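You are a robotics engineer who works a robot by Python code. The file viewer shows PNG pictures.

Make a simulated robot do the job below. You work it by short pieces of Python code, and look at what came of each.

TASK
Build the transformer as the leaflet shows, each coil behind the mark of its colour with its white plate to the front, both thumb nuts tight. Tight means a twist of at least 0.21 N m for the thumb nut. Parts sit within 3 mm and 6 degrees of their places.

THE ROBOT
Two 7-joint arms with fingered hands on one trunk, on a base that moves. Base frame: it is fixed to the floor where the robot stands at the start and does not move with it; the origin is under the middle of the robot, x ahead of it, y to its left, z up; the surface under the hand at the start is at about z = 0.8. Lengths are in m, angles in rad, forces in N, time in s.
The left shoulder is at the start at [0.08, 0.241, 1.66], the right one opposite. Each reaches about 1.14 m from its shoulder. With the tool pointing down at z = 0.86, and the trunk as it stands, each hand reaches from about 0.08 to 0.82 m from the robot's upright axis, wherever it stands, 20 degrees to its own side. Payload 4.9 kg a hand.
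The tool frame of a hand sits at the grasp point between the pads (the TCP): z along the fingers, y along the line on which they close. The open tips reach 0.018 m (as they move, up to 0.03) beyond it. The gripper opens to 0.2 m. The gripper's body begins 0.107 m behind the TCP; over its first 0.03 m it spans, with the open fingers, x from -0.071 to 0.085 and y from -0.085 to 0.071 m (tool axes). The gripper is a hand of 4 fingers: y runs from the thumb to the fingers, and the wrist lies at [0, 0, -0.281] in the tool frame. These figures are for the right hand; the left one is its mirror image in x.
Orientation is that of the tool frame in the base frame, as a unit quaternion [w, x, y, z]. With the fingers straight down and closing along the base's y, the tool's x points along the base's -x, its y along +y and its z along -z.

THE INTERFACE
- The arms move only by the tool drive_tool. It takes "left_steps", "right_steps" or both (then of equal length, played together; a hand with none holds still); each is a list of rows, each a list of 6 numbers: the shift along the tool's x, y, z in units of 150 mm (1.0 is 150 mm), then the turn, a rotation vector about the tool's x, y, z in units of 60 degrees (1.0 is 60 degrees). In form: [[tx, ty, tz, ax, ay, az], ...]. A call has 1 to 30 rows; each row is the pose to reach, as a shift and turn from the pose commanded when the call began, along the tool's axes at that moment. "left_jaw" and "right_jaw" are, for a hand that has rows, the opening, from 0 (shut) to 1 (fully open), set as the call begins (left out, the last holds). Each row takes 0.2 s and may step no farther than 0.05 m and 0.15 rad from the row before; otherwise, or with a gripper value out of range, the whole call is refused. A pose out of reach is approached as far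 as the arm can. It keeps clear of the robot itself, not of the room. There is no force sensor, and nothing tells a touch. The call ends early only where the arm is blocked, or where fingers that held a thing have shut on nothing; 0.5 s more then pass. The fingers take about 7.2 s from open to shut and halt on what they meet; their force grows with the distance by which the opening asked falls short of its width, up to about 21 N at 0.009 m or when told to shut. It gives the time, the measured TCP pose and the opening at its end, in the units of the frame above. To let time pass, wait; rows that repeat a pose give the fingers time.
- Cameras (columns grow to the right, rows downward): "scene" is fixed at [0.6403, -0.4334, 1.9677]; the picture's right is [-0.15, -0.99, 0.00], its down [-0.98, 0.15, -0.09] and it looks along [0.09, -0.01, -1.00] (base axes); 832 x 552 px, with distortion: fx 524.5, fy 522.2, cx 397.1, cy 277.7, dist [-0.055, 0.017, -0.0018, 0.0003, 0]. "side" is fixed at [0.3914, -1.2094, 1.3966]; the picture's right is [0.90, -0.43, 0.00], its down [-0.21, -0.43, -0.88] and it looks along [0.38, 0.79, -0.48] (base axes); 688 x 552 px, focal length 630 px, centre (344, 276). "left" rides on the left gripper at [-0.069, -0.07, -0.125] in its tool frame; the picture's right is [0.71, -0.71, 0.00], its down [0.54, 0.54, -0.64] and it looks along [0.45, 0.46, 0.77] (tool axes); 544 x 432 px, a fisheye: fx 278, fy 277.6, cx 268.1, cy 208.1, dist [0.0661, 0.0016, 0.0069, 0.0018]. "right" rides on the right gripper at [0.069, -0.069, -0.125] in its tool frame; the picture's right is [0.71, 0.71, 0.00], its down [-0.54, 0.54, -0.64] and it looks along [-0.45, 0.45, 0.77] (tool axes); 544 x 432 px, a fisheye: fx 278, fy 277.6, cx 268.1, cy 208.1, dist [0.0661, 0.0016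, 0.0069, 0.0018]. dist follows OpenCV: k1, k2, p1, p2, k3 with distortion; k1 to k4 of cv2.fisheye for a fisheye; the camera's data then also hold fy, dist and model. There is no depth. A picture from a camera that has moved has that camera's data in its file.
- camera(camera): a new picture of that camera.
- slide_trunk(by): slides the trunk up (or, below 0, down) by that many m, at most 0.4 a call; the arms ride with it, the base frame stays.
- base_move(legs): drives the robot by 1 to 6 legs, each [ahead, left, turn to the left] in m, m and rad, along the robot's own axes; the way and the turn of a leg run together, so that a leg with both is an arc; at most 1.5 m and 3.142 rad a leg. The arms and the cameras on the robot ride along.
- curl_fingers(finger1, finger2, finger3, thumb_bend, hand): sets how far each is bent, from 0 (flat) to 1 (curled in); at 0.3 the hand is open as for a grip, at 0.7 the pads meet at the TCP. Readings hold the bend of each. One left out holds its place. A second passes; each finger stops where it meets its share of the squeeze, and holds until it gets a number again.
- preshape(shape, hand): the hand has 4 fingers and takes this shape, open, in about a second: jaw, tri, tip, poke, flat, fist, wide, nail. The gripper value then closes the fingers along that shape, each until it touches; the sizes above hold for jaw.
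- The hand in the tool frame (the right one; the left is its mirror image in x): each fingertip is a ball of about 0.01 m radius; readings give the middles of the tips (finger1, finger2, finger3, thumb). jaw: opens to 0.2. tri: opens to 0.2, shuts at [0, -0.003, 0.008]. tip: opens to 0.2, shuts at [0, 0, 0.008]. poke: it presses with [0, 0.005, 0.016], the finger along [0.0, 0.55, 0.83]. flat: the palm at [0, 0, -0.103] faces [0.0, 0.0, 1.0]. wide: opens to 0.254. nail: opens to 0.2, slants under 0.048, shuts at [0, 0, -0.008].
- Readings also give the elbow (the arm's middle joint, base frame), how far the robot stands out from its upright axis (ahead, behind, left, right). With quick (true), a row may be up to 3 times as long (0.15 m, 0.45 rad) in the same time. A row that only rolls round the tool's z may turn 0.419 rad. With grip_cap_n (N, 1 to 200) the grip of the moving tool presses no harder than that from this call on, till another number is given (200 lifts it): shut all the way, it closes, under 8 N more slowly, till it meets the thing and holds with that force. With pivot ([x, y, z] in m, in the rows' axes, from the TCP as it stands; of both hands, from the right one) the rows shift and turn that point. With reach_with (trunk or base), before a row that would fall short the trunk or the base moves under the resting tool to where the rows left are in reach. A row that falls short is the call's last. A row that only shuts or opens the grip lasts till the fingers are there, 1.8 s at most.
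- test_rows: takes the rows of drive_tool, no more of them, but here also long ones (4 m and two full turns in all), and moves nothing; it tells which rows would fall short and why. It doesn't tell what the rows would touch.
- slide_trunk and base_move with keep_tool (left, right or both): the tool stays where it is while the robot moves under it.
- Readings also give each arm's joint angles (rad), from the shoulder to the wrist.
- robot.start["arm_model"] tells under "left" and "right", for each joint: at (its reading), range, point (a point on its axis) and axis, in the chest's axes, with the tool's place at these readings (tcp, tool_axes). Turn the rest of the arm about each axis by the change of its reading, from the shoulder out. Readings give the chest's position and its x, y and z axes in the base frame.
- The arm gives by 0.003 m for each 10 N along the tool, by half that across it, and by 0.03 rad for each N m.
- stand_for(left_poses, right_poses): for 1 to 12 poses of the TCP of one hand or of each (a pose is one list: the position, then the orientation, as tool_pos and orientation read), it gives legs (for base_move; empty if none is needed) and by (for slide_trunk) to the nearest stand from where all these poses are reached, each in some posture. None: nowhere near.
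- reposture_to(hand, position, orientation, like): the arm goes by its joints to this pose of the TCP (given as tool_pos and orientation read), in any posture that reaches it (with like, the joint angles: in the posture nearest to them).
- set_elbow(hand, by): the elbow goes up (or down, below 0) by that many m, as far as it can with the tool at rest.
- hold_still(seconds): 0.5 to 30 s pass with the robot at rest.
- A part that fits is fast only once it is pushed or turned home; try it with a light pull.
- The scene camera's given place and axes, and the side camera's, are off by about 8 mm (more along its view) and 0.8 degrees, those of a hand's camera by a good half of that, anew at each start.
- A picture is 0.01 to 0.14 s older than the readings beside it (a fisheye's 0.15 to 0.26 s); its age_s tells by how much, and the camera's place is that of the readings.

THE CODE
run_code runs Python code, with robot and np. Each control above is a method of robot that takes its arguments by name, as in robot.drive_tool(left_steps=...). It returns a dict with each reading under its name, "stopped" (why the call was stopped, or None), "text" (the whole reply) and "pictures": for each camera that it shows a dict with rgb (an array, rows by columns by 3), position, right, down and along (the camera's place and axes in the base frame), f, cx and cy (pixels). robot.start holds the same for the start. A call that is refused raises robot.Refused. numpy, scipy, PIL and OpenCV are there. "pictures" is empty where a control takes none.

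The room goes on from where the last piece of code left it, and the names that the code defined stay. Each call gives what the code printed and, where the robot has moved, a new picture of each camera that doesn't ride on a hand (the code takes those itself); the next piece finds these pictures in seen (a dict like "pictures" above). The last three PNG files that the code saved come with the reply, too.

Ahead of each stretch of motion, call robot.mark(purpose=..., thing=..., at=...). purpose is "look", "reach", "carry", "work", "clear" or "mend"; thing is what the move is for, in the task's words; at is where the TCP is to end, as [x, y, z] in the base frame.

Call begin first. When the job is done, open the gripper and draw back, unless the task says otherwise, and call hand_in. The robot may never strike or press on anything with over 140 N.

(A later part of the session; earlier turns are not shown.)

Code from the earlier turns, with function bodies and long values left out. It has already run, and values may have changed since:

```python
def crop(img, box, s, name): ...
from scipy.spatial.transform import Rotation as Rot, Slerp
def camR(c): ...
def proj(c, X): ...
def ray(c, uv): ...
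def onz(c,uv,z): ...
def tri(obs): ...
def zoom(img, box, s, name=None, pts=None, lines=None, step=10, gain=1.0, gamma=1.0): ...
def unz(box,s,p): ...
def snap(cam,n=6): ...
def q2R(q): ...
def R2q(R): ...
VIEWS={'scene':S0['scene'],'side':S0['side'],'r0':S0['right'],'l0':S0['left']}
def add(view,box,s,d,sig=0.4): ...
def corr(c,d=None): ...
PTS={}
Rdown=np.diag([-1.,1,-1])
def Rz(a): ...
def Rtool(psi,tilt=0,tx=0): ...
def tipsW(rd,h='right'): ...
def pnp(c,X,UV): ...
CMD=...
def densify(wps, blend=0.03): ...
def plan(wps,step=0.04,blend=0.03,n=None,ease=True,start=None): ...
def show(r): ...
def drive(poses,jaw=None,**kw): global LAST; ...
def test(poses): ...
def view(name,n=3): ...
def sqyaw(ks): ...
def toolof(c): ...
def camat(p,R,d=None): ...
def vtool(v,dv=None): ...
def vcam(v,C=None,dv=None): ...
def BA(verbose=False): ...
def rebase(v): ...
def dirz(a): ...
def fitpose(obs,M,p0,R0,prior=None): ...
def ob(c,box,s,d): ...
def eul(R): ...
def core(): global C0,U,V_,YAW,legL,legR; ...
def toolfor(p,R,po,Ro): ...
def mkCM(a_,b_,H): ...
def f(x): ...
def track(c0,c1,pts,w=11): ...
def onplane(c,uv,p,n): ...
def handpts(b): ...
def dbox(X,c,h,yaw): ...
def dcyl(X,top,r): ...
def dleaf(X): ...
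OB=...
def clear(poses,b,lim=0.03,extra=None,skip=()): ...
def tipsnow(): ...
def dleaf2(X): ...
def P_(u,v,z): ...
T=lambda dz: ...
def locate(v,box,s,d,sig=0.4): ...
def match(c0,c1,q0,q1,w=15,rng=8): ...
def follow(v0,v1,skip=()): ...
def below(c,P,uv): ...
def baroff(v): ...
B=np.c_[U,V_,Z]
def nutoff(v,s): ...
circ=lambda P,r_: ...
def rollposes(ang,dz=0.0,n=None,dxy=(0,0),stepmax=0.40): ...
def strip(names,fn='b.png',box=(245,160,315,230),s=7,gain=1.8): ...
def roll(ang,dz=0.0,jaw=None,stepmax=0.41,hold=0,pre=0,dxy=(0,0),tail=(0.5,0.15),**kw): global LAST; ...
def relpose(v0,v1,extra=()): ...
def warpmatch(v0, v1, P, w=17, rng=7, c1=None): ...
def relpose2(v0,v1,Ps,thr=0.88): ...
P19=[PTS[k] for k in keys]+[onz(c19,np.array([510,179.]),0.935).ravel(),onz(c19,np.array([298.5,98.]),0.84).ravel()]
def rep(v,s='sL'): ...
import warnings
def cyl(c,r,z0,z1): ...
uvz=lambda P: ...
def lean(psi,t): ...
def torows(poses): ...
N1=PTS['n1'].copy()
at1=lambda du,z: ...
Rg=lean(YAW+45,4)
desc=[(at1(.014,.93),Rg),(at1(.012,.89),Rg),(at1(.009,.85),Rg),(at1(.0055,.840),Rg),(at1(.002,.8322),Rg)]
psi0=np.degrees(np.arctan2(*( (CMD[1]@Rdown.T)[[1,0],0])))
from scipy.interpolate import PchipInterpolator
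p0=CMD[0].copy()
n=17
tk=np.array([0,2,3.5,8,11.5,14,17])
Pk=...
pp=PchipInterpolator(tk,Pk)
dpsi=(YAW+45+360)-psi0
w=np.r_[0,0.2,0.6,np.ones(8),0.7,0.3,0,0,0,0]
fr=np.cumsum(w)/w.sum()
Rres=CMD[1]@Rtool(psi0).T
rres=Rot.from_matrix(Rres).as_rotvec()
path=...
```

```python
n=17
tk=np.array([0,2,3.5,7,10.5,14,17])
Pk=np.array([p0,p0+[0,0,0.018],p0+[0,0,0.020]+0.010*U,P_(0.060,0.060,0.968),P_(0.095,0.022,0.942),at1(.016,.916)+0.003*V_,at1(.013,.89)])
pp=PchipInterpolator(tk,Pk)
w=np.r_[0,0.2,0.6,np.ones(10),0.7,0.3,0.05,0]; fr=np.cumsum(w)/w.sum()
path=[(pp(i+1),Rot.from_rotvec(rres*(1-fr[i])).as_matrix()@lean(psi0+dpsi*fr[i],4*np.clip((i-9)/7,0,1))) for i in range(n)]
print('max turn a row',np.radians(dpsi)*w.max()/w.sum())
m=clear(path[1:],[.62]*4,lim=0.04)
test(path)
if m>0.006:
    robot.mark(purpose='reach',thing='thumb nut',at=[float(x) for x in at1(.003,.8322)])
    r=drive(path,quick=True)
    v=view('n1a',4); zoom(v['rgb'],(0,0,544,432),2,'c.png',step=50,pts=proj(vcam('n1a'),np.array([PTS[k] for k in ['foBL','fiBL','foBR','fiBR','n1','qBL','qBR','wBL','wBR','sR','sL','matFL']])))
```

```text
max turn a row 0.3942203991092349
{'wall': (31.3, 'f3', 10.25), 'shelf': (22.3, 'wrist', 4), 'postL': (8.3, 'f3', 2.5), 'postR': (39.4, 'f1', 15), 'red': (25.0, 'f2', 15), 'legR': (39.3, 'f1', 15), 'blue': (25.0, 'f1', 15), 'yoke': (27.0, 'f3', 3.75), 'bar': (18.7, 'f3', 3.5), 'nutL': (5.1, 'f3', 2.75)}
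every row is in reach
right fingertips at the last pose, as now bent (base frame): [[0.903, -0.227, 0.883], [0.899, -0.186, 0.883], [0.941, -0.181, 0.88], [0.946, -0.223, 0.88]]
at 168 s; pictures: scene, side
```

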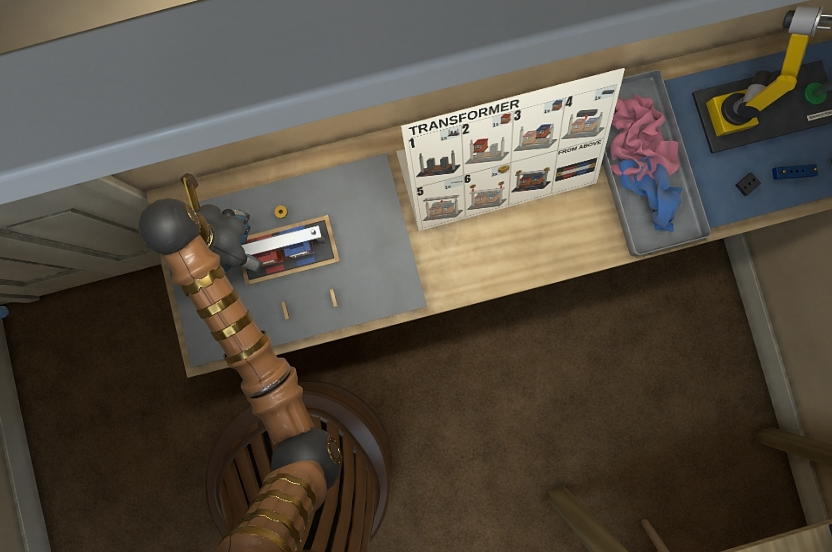

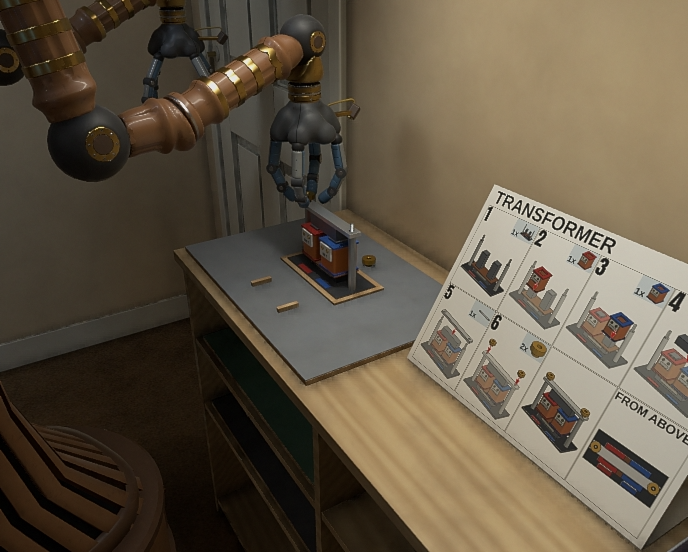

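```python
Pk=np.array([p0,p0+[0,0,0.021],p0+[0,0,0.025]+0.010*U,P_(0.060,0.060,0.974),P_(0.095,0.022,0.944),at1(.016,.916)+0.003*V_,at1(.013,.89)])
pp=PchipInterpolator(tk,Pk)
path=[(pp(i+1),Rot.from_rotvec(rres*(1-fr[i])).as_matrix()@lean(psi0+dpsi*fr[i],4*np.clip((i-9)/7,0,1))) for i in range(n)]
m=clear(path[1:],[.62]*4,lim=0.04)
if m>0.008:
    robot.mark(purpose='reach',thing='thumb nut',at=[float(x) for x in at1(.003,.8322)])
    r=drive(path,quick=True)
    v=view('n1a',4); zoom(v['rgb'],(0,0,544,432),2,'c.png',step=50,pts=proj(vcam('n1a'),np.array([PTS[k] for k in ['foBL','fiBL','foBR','fiBR','n1','qBL','qBR','wBL','wBR','sR','sL','matFL']])))
```

```text
{'wall': (31.3, 'f3', 10.25), 'shelf': (16.8, 'wrist', 4), 'postL': (13.1, 'f3', 2.5), 'postR': (39.4, 'f1', 15), 'red': (25.0, 'f2', 15), 'legR': (39.3, 'f1', 15), 'blue': (25.0, 'f1', 15), 'yoke': (28.4, 'f2', 15), 'bar': (22.7, 'f2', 0), 'nutL': (10.3, 'f3', 2.75)}
t 172.0 stopped None pos [0.9241, -0.2044, 0.8886] err mm [ 0.4  1.  -1.4] mrad [ 4.3  2.2 -3.3]
 w 0.0397 jaw [0.62, 0.62, 0.62, 0.62] [[0.0293, -0.0001, 0.0083], [-0.0002, 0.0299, 0.0072], [-0.03, -0.0008, 0.0081], [0.0, -0.0298, 0.0084]]
 q [-1.799, -0.944, 1.365, 1.386, 1.012, -1.347, -1.758] elbow [0.6223, -0.4341, 1.3059] chest [0.1659, -0.0338, 1.5747]
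at 172 s; pictures: scene, side, c.png
```

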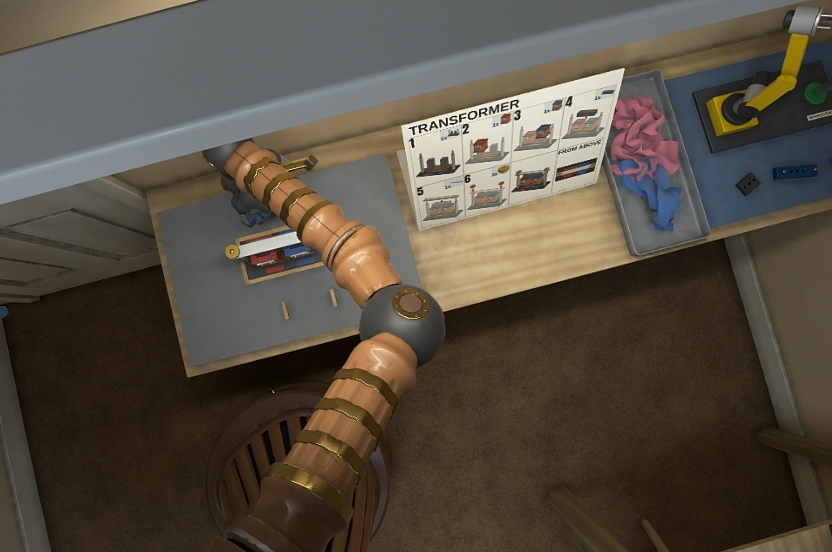

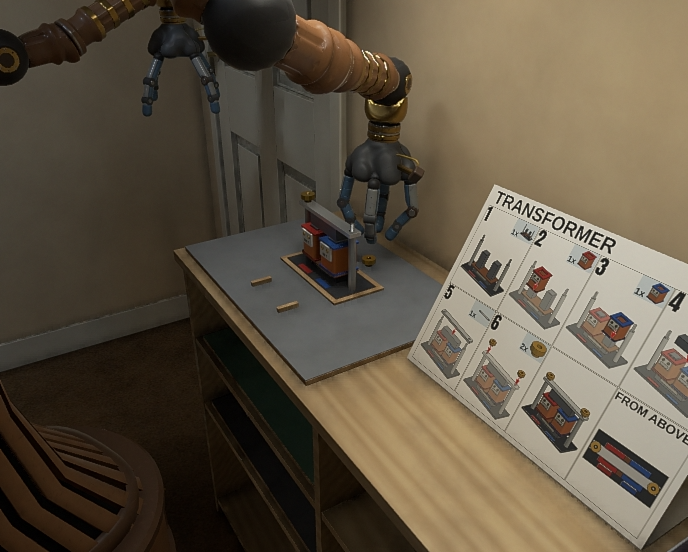

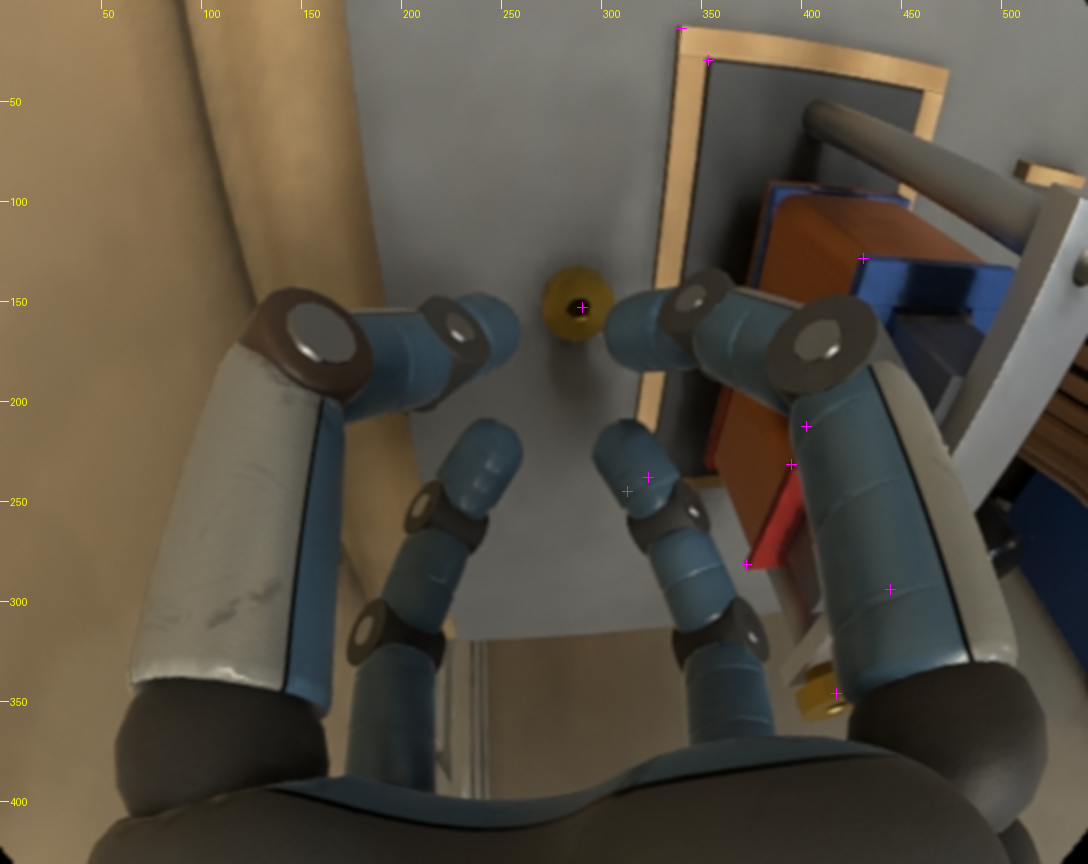

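```python
zoom(v['rgb'],(260,0,490,185),5,'a.png',gain=1.5,step=20)
sd=snap('side',10); zoom(sd['rgb'],(285,180,335,225),18,'b.png',gain=2.0)
zoom(v['rgb'],(345,260,445,370),9,'c.png',gain=1.8)
```

```text
at 172 s; pictures: a.png, b.png, c.png
```

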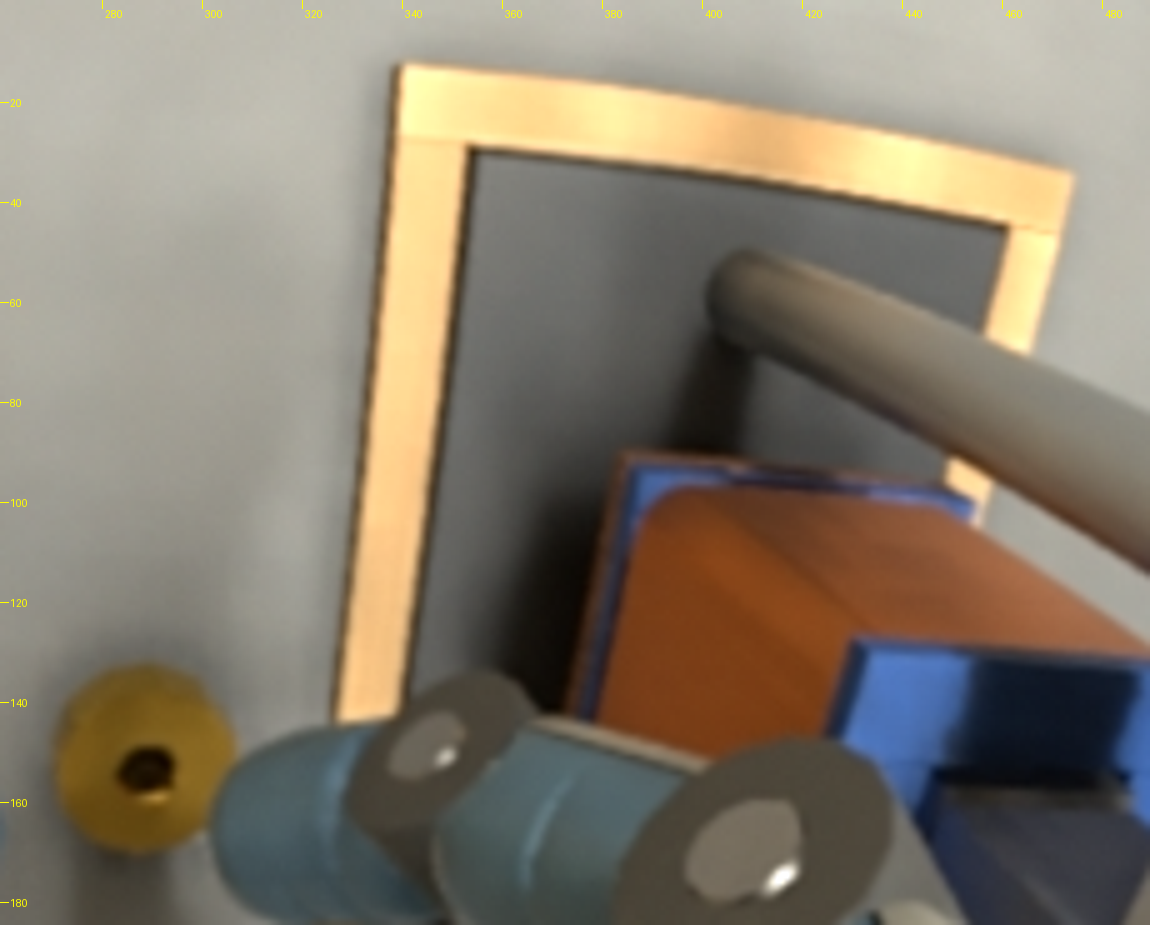

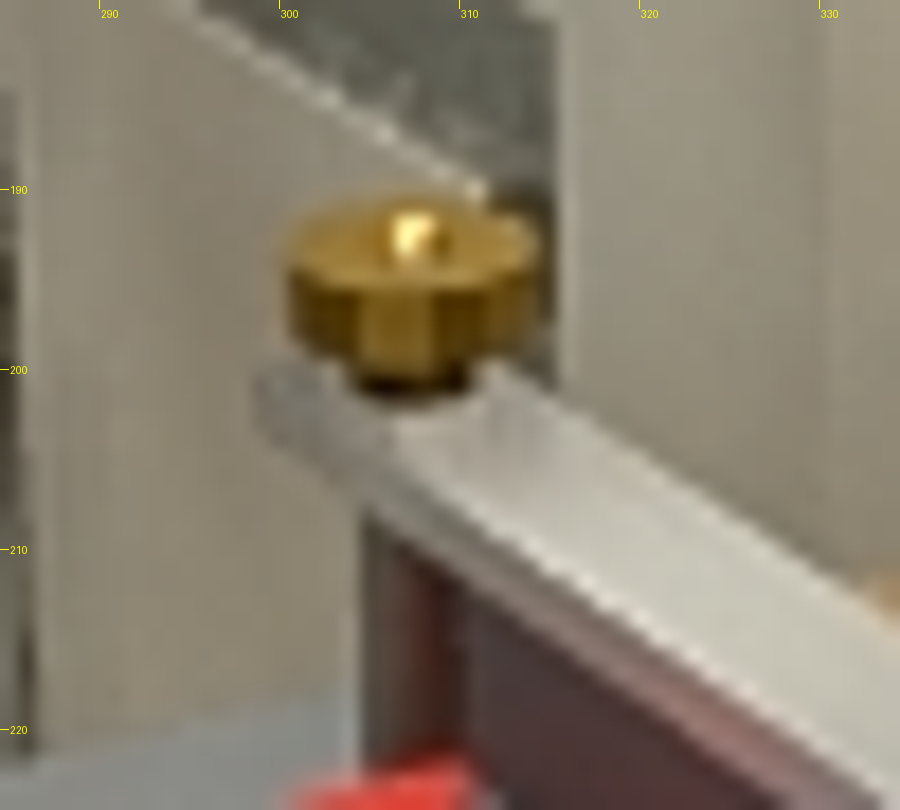

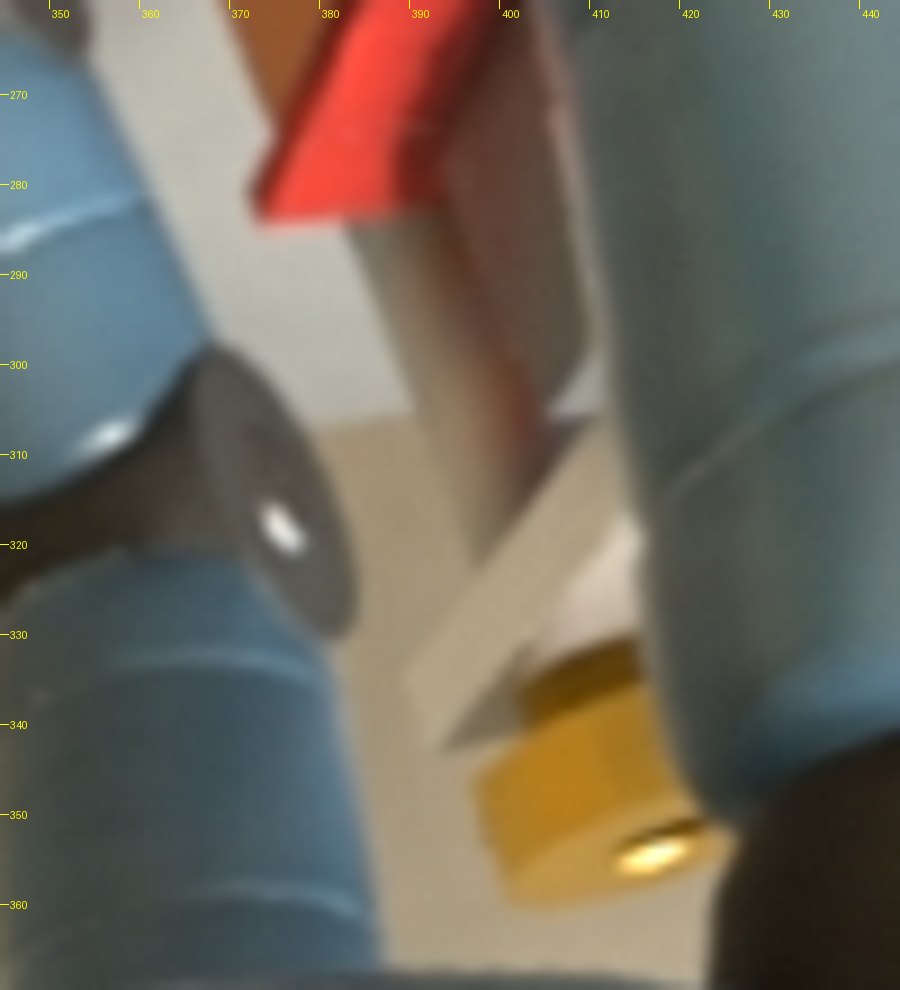

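```python
add('n1a',(345,260),9,{'qBL':(255,226)})
locate('n1a',(260,0),5,{'foBR':(400,62),'fiBR':(469,143),'foFR':(1076,175),'fiFR':(1008,226),'n1':(146,771),'wBR':(858,642)}); rep('n1a','n1')
rebase('n1a')
Rg=lean(YAW+45,4.5)
ps=plan([(at1(.0095,.848),Rg)],step=0.018)
clear([tuple(CMD)]+ps,[.62]*4,lim=0.02)
robot.mark(purpose='reach',thing='thumb nut',at=[float(x) for x in at1(.003,.8322)])
r=drive(ps)
v=view('n1b',4); zoom(v['rgb'],(0,0,544,432),2,'c.png',step=50,pts=proj(vcam('n1b'),np.array([PTS[k] for k in ['foBL','fiBL','foBR','fiBR','n1','qBL','qBR','wBL','wBR','sR','sL','matFL']])))
zoom(v['rgb'],(230,130,350,250),8,'a.png',gain=1.8)
sd=snap('side',8); zoom(sd['rgb'],(320,195,430,295),9,'b.png',gain=1.8)
```

```text
n1a dv [-1.8  1.1 -2.2 -4.3 -4.6  1.4] res [[-0.6, -0.4], [-0.1, 0.3], [-0.3, 0.3], [-0.3, -0.5], [0.4, 0.1], [0.3, -0.2], [0.6, 0.2]]
n1a TCP [ 0.9234 -0.2044  0.8879] vs cmd [-0.4  1.  -2.1] [-1.3 -2.6 -3.4] stud in tool [ 6.8  5.4 61.6]
rebase [-0.4  1.  -2.1] [-1.3 -2.6 -3.4]
{'mat': (17.6, 'f3', 4), 'red': (5.9, 'f2', 4), 'blue': (5.9, 'f1', 4), 'n1': (7.0, 'f2', 4)}
t 173.3 stopped None pos [0.9209, -0.2061, 0.8498] err mm [ 0.6 -0.3  1.8] mrad [ 6.3  5.2 -5.2]
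 w 0.0397 jaw [0.62, 0.62, 0.62, 0.62] [[0.0293, -0.0001, 0.0083], [-0.0002, 0.0299, 0.0072], [-0.03, -0.0008, 0.0081], [0.0, -0.0298, 0.0084]]
 q [-1.813, -0.866, 1.403, 1.293, 0.953, -1.328, -1.822] elbow [0.6109, -0.4153, 1.278] chest [0.1659, -0.0338, 1.5739]
at 173 s; pictures: scene, side, c.png, a.png, b.png
```

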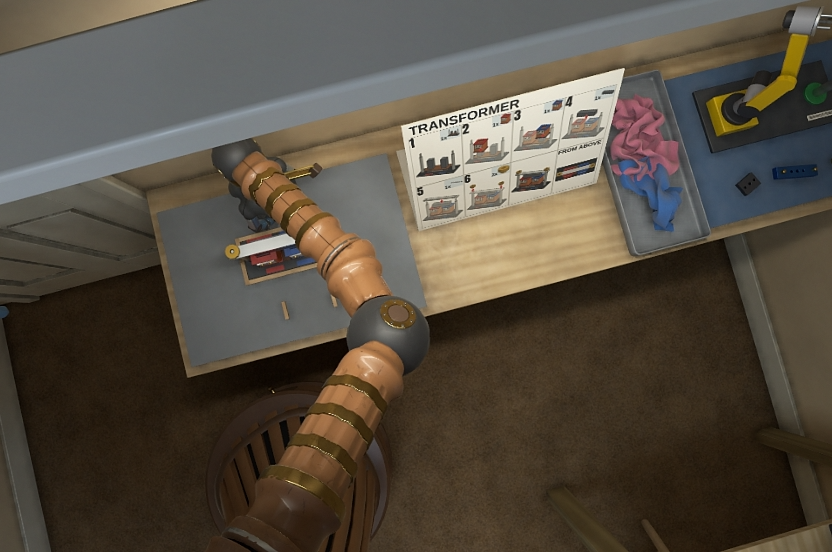

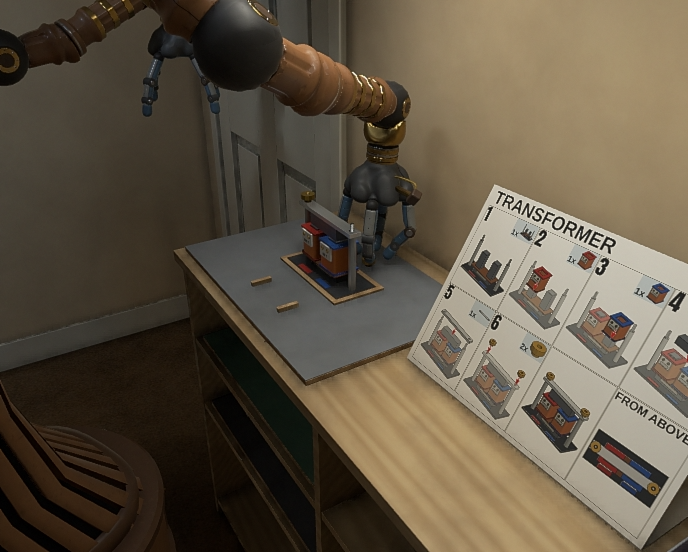

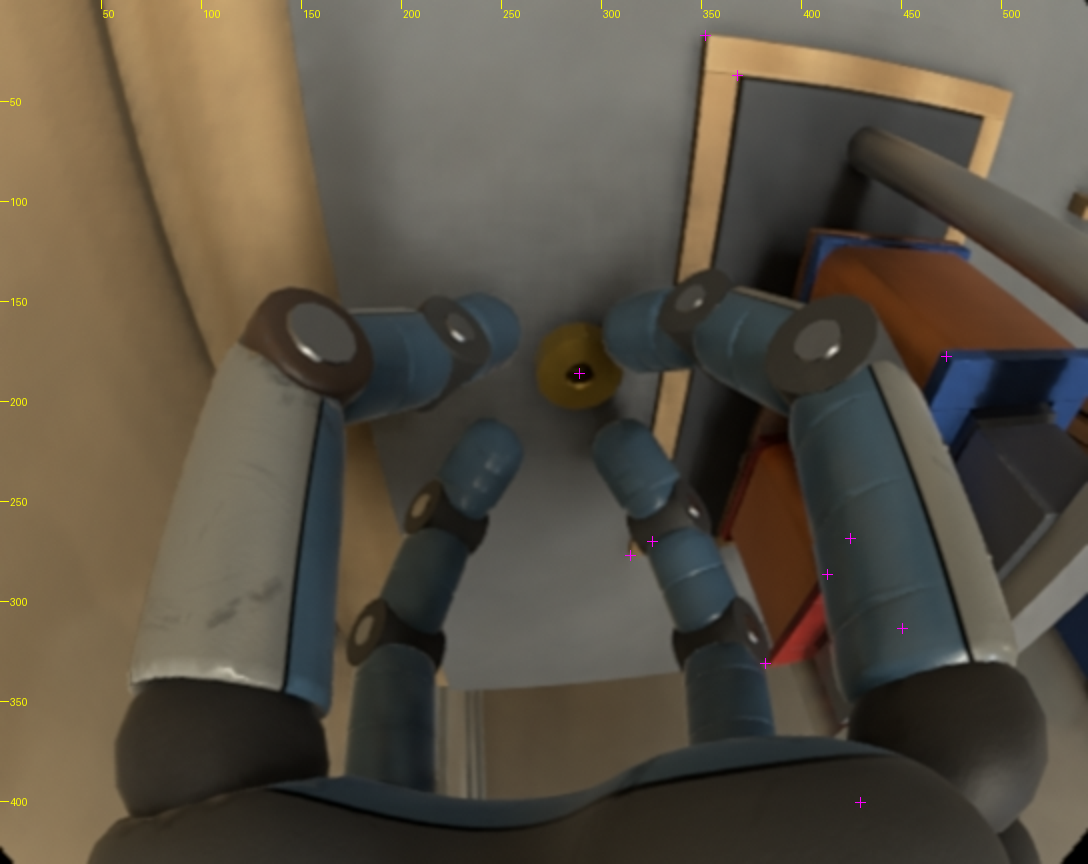

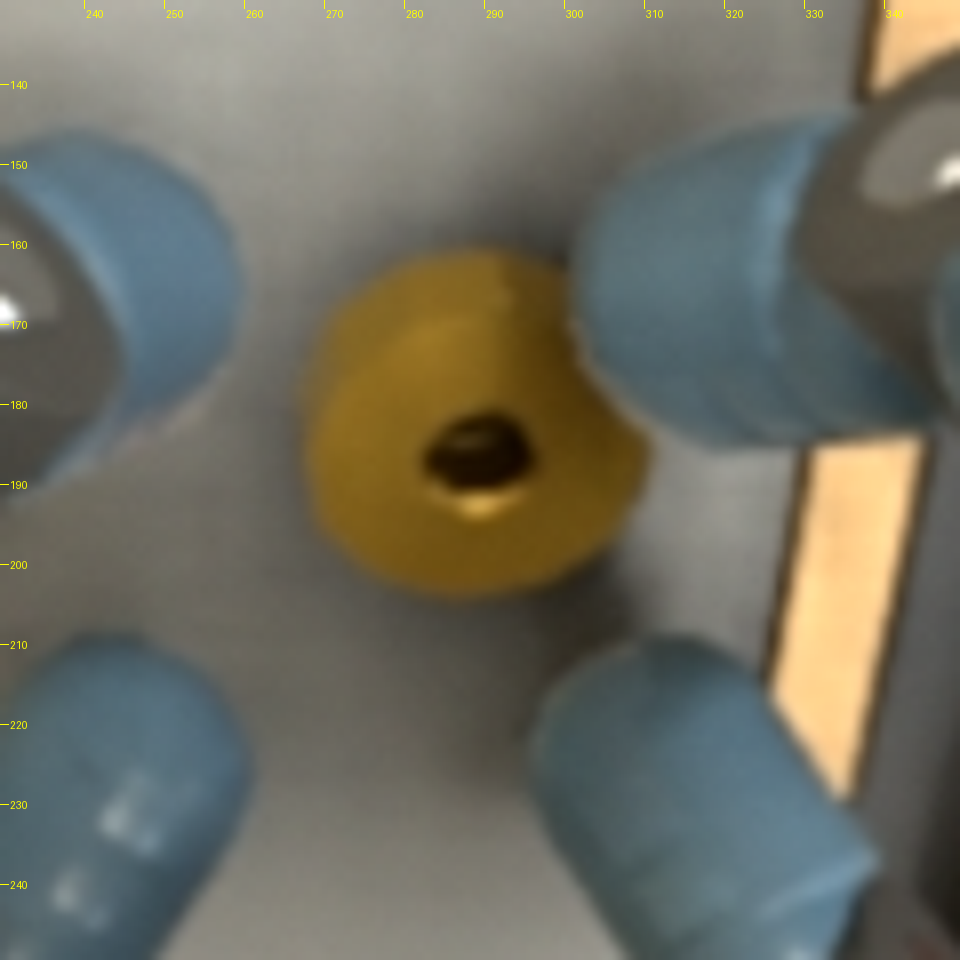

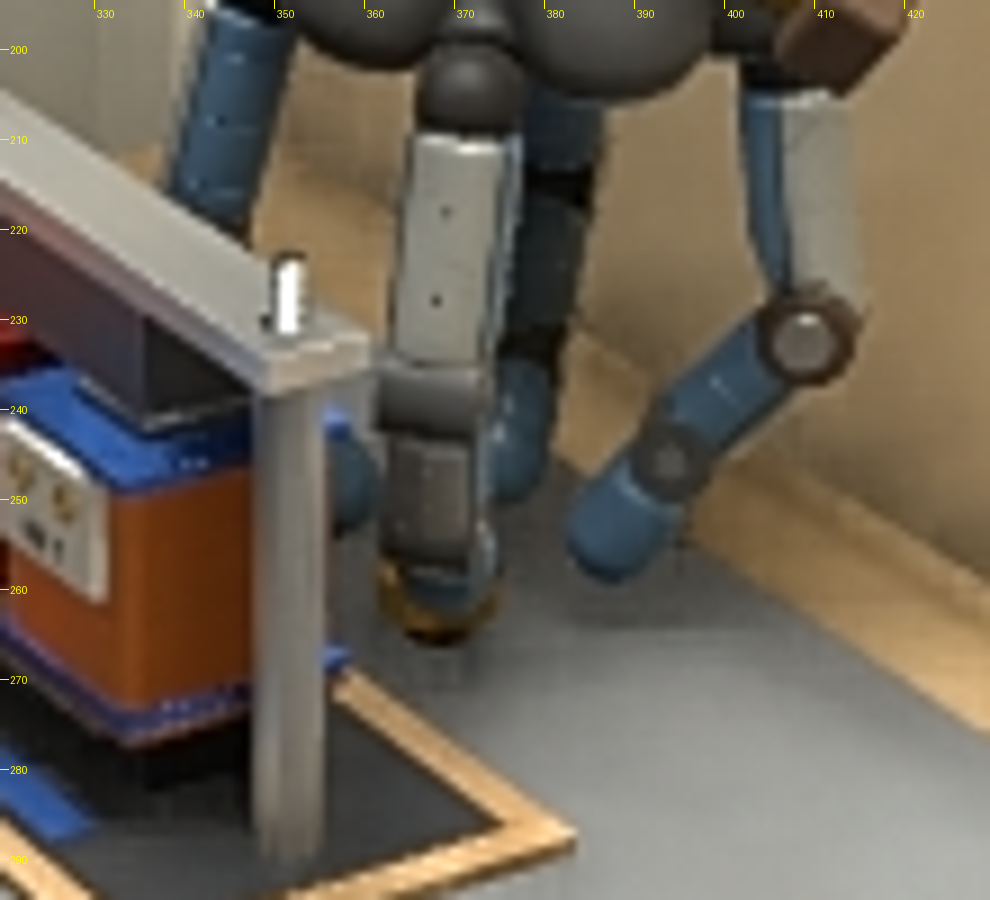

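```python
add('n1b',(230,130),8,{'n1':(479,460)})
locate('n1b',(0,0),2,{'foBR':(707,35),'fiBR':(738,74),'foFR':(1013,93),'fiFR':(984,116),'wBR':(947,353)}); rep('n1b','n1')
rebase('n1b')
ps=[(at1(.0065,.843),Rg),(at1(.004,.837),Rg),(at1(.0025,.8335),Rg),(at1(.0022,.8322),Rg)]
clear([tuple(CMD)]+ps,[.62]*4,lim=0.02)
r=drive(ps)
v=view('n1c',4); zoom(v['rgb'],(0,0,544,432),2,'c.png',step=50)
follow('n1b','n1c'); rep('n1c','n1')
zoom(v['rgb'],(230,145,340,255),8,'a.png',gain=1.8)
```

```text
n1b dv [-0.1  0.4 -0.2 -5.9 -4.9  2.3] res [[0.2, -0.8], [-0.4, -0.2], [0.1, 0.5], [-0.1, -0.6], [-0.2, 0.3], [0.3, 0.5]]
n1b TCP [ 0.9192 -0.2064  0.8484] vs cmd [-1.  -0.6  0.4] [-0.7 -1.3 -1.9] stud in tool [ 4.4  5.1 21.9]
rebase [-1.  -0.6  0.4] [-0.7 -1.3 -1.9]
{'mat': (1.8, 'f3', 4), 'red': (-1.4, 'f2', 4), 'legR': (16.5, 'f1', 4), 'frame': (4.8, 'f1', 4), 'blue': (-1.5, 'f1', 4), 'yoke': (18.5, 'f2', 3.5), 'n1': (2.7, 'f2', 2)}
t 174.2 stopped None pos [0.9147, -0.2069, 0.834] err mm [ 1.7 -0.3  1.8] mrad [ 7.5 -1.1  5.5]
 w 0.0399 jaw [0.62, 0.62, 0.62, 0.62] [[0.0293, -0.0001, 0.0083], [-0.0002, 0.0299, 0.0072], [-0.03, -0.0008, 0.0081], [0.0, -0.0298, 0.0084]]
 q [-1.817, -0.852, 1.391, 1.271, 0.942, -1.302, -1.836] elbow [0.6077, -0.4135, 1.276] chest [0.1654, -0.0337, 1.574]
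n1c dv [ 0.7  1.4  0.  -7.4 -6.3  2.6] res [[0.4, -1.2], [-0.5, -0.3], [-0.1, 0.5], [-0.2, -0.6], [-0.3, 0.5], [0.5, 0.7]]
n1c TCP [ 0.9141 -0.2064  0.8339] vs cmd [1.1 0.2 1.7] [-2.7 -4.5  6.8] stud in tool [2.  2.  7.1]
at 174 s; pictures: scene, side, c.png, a.png
```

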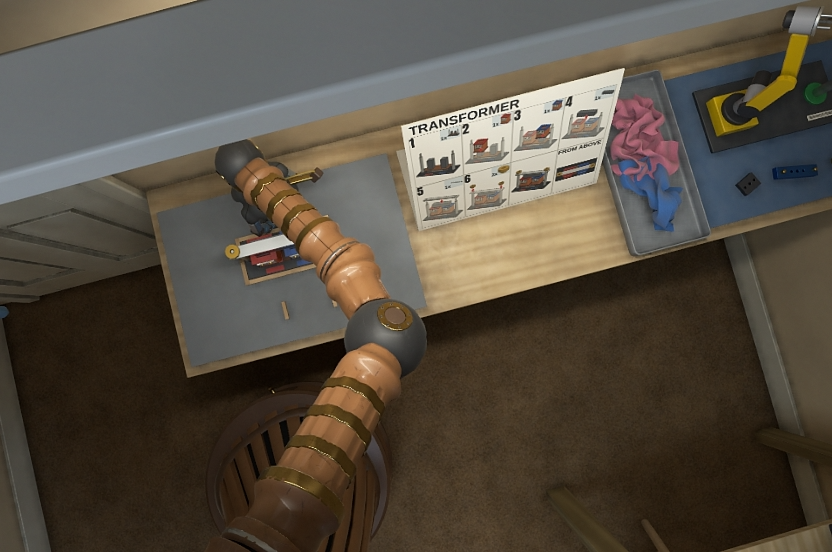

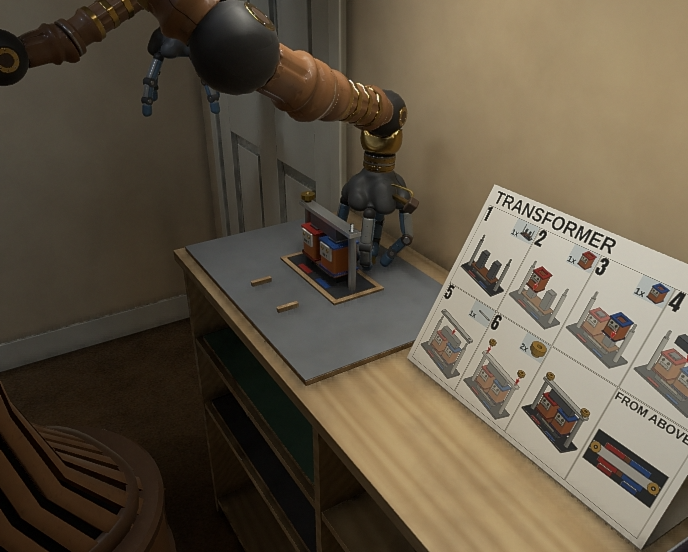

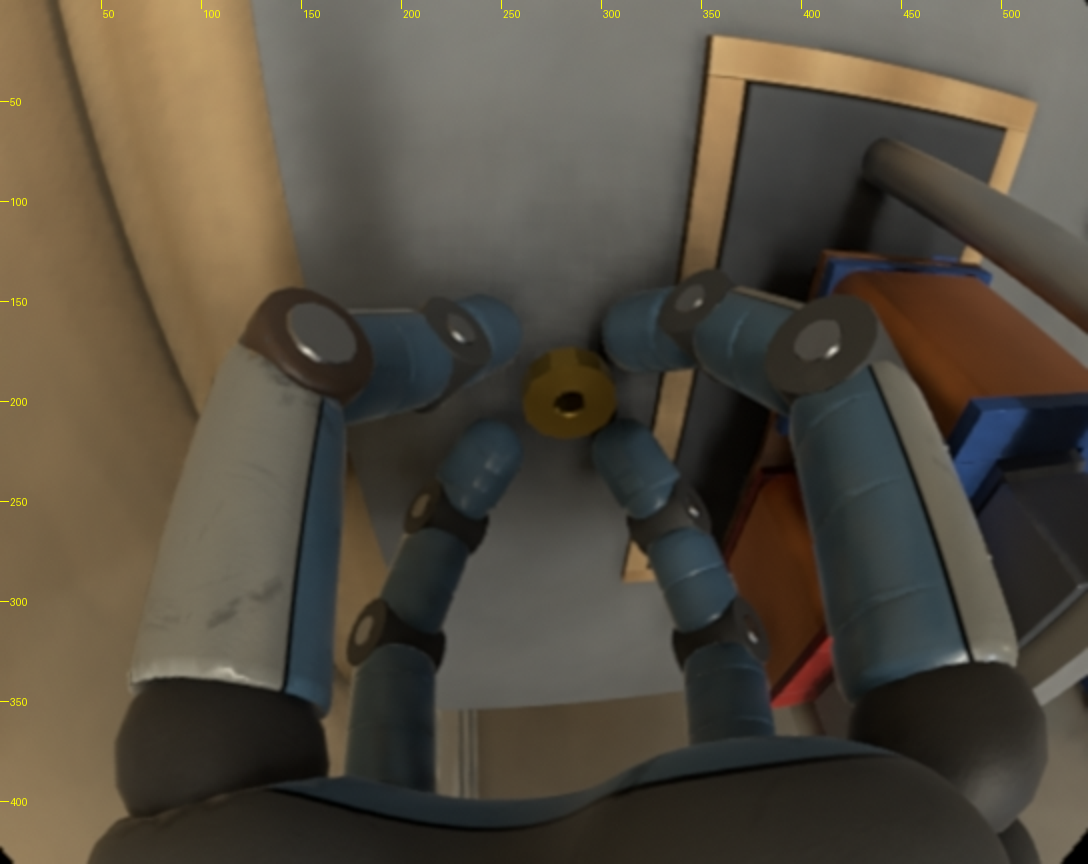

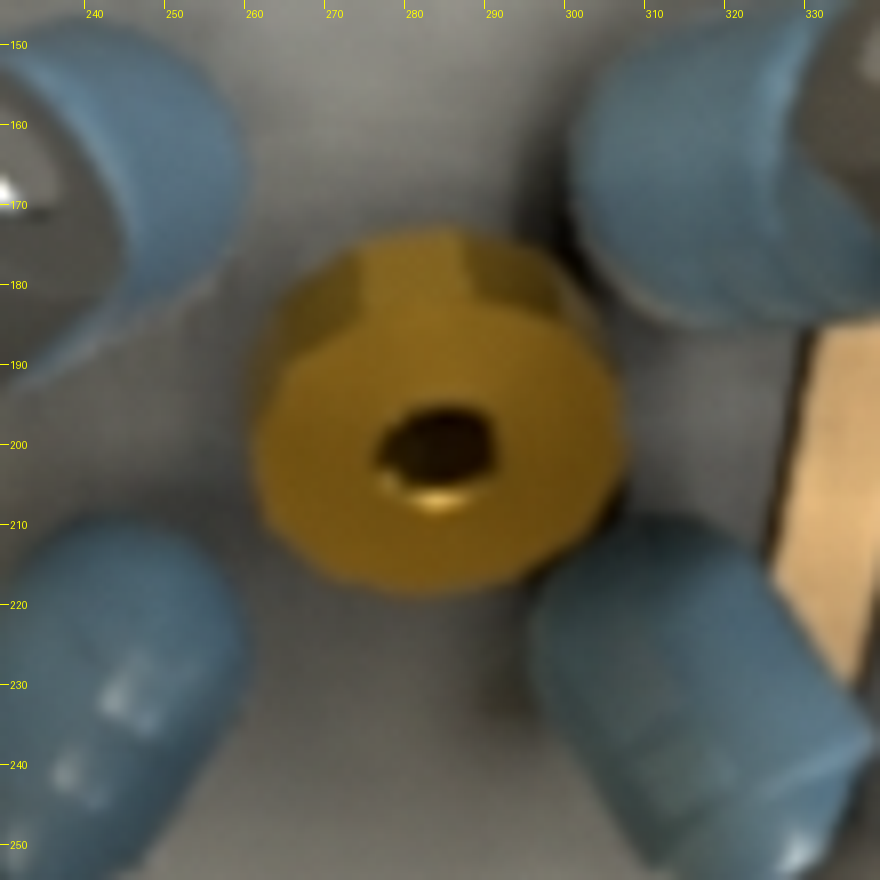

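```python
rebase('n1c')
Rg2=lean(YAW+45,1.0)
ps=plan([(at1(.0025,.8326),Rg2)],n=3)
clear(ps[-1:],[.635]*4,lim=0.02)
robot.mark(purpose='reach',thing='thumb nut',at=[float(x) for x in at1(.0025,.8326)])
r=drive(ps,jaw=0.165,grip_cap_n=10)
v=view('n1d',4); zoom(v['rgb'],(0,0,544,432),2,'c.png',step=50)
follow('n1c','n1d'); rep('n1d','n1')
strip(['n1c','n1d'],box=(230,140,340,250),s=7)
```

```text
rebase [1.1 0.2 1.7] [-2.7 -4.5  6.8]
{'mat': (3.5, 'f3', 0), 'red': (-2.8, 'f2', 0), 'legR': (14.8, 'f1', 0), 'frame': (7.0, 'f2', 0), 'blue': (-2.8, 'f1', 0), 'yoke': (17.0, 'f2', 0), 'n1': (-0.9, 'f2', 0)}
t 175.1 stopped None pos [0.9119, -0.2055, 0.8308] err mm [-1.4  1.1 -1.8] mrad [ 7.8 12.1  0.4]
 w 0.037 jaw [0.67, 0.67, 0.67, 0.63] [[0.0209, 0.0007, 0.0042], [0.0009, 0.0201, 0.0042], [-0.0203, 0.0001, 0.0047], [0.0, -0.0225, 0.0042]]
 q [-1.768, -0.84, 1.361, 1.325, 0.894, -1.267, -1.805] elbow [0.5924, -0.4213, 1.2698] chest [0.1656, -0.0339, 1.5739]
n1d dv [ -1.1   2.1  -0.3 -15.5  -0.9   6.4] res [[2.6, -1.5], [-1.5, -1.3], [-1.0, -0.0], [-0.0, 0.2], [-0.4, 1.2], [0.4, 1.1]]
n1d TCP [ 0.9109 -0.2053  0.8308] vs cmd [-2.4  1.3 -1.8] [-9.7  8.9  6.8] stud in tool [ 1.2 -1.   3.8]
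at 175 s; pictures: scene, side, c.png, b.png
```

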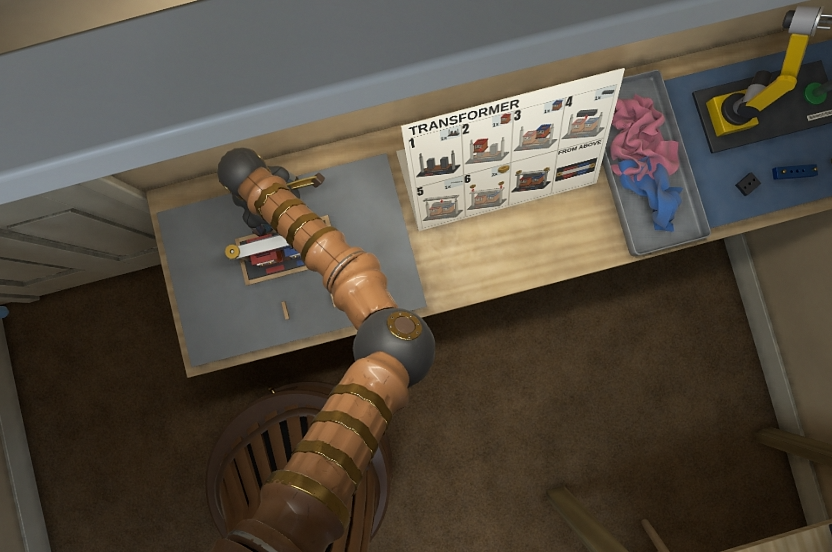

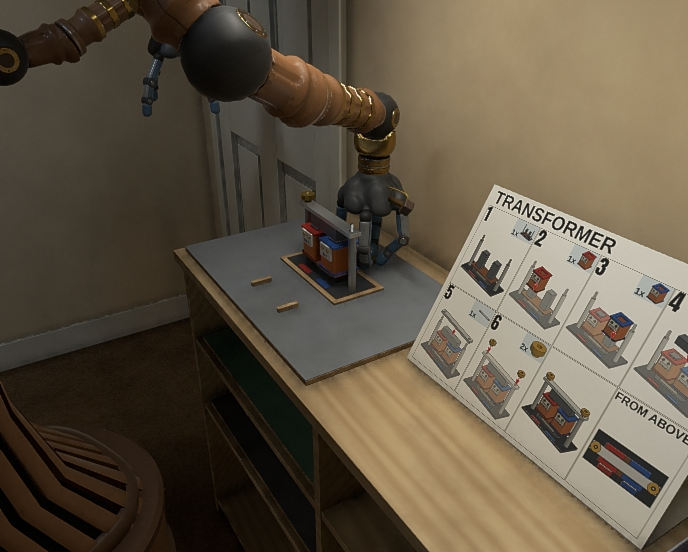

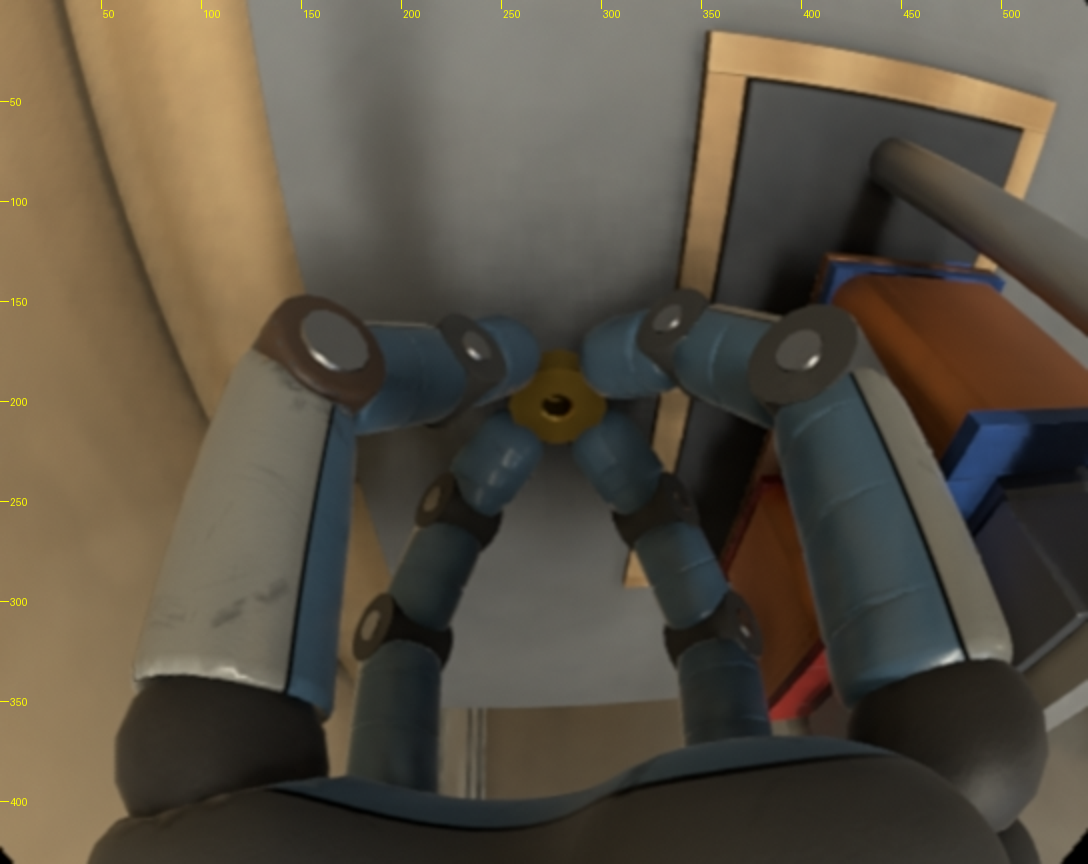

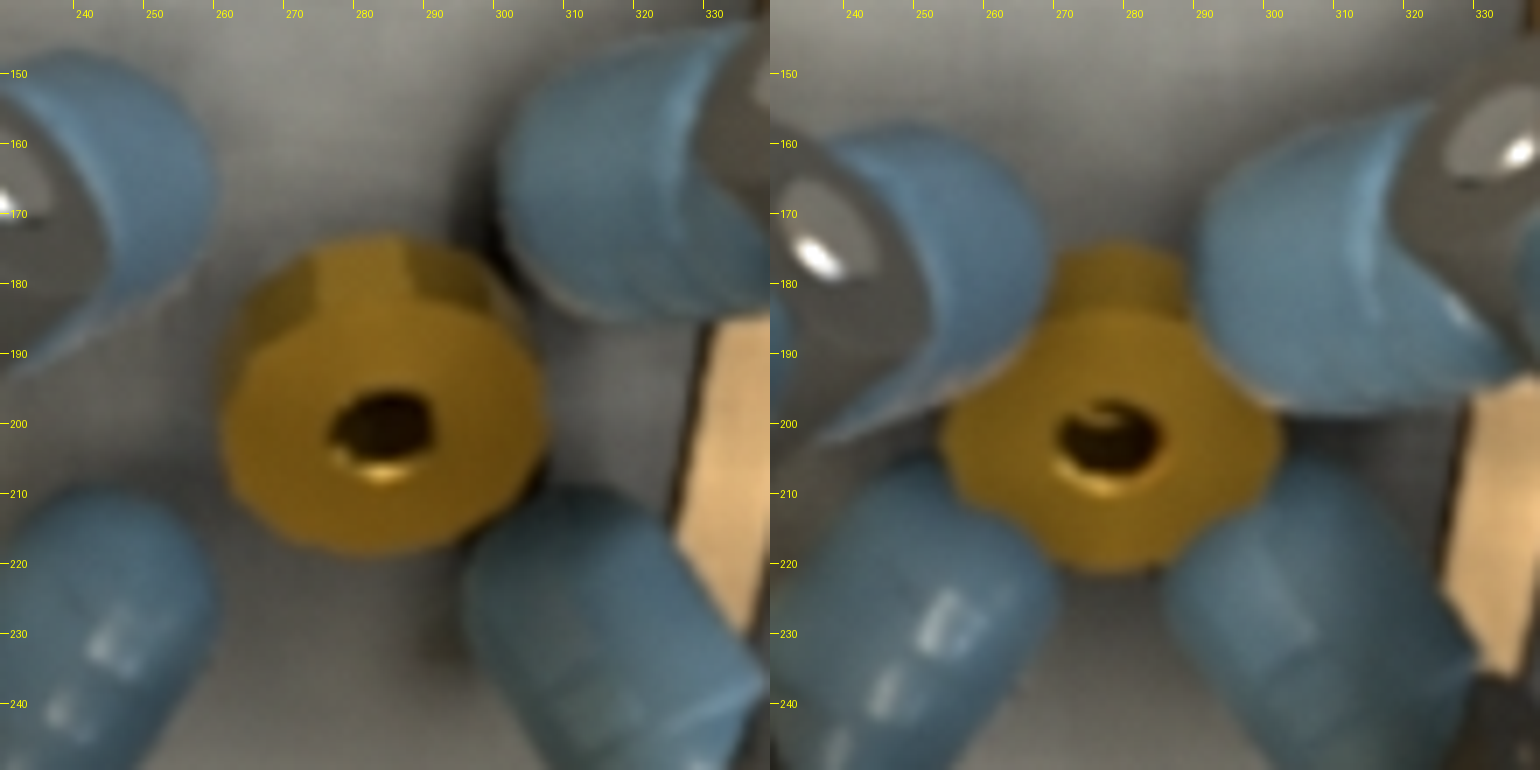

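```python
for k in ['n2b','n2c','n2d','L1','n1c','n1d']:
    rd=VIEWS[k]['rd']; print(k,rd['right_tool_pos'],vtool(k)[0].round(4),VIEWS[k]['cmd'][0].round(4),rd['right_width'],rd['right_bend'],rd['right_fingertips'])
strip(['n2b','n2c','n2d'],'a.png',box=(230,140,340,250),s=5); strip(['L1','n1c','n1d'],'b.png',box=(230,140,340,250),s=5)
print(PTS['n2'],PTS['n1'],PTS['matFL'],PTS['matFR'],PTS['matBR'])
sd=snap('side',8); zoom(sd['rgb'],(340,225,420,290),12,'c.png',gain=1.8)
```

```text
n2b [0.9542, -0.2899, 0.8302] [ 0.9537 -0.2899  0.8304] [ 0.9534 -0.2906  0.8302] 0.0419 [0.64, 0.63, 0.64, 0.62] [[0.0271, 0.0002, 0.0053], [-0.001, 0.0282, 0.0065], [-0.027, 0.0, 0.0053], [0.0003, -0.0276, 0.007]]
n2c [0.9535, -0.2905, 0.8318] [ 0.953  -0.2902  0.831 ] [ 0.9538 -0.2906  0.832 ] 0.0244 [0.66, 0.66, 0.66, 0.65] [[0.0209, -0.0004, 0.008], [-0.0002, 0.0205, 0.0076], [-0.0208, 0.0004, 0.0078], [0.0002, -0.021, 0.008]]
n2d [0.953, -0.2894, 0.8634] [ 0.9535 -0.2913  0.8636] [ 0.9538 -0.2906  0.864 ] 0.0245 [0.66, 0.66, 0.66, 0.65] [[0.0209, -0.0004, 0.008], [-0.0002, 0.0205, 0.0076], [-0.0208, 0.0004, 0.0078], [0.0002, -0.021, 0.008]]
L1 [0.8167, -0.1239, 0.9751] [ 0.8172 -0.1262  0.9755] [ 0.8159 -0.1264  0.978 ] 0.0241 [0.66, 0.66, 0.66, 0.65] [[0.0209, -0.0004, 0.008], [-0.0002, 0.0205, 0.0076], [-0.0195, 0.0005, 0.0073], [0.0002, -0.021, 0.008]]
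n1c [0.9147, -0.2069, 0.834] [ 0.9141 -0.2064  0.8339] [ 0.913  -0.2066  0.8322] 0.0399 [0.62, 0.62, 0.62, 0.62] [[0.0293, -0.0001, 0.0083], [-0.0002, 0.0299, 0.0072], [-0.03, -0.0008, 0.0081], [0.0, -0.0298, 0.0084]]
n1d [0.9119, -0.2055, 0.8308] [ 0.9109 -0.2053  0.8308] [ 0.9133 -0.2066  0.8326] 0.037 [0.67, 0.67, 0.67, 0.63] [[0.0209, 0.0007, 0.0042], [0.0009, 0.0201, 0.0042], [-0.0203, 0.0001, 0.0047], [0.0, -0.0225, 0.0042]]
[ 0.95357787 -0.29054932  0.82696456] [ 0.91082516 -0.20686853  0.82705574] [0.59635241 0.03668061 0.81093612] [ 0.65741791 -0.4978266   0.81081875] [ 1.01380263 -0.45738363  0.81081774]
at 175 s; pictures: a.png, b.png, c.png
```

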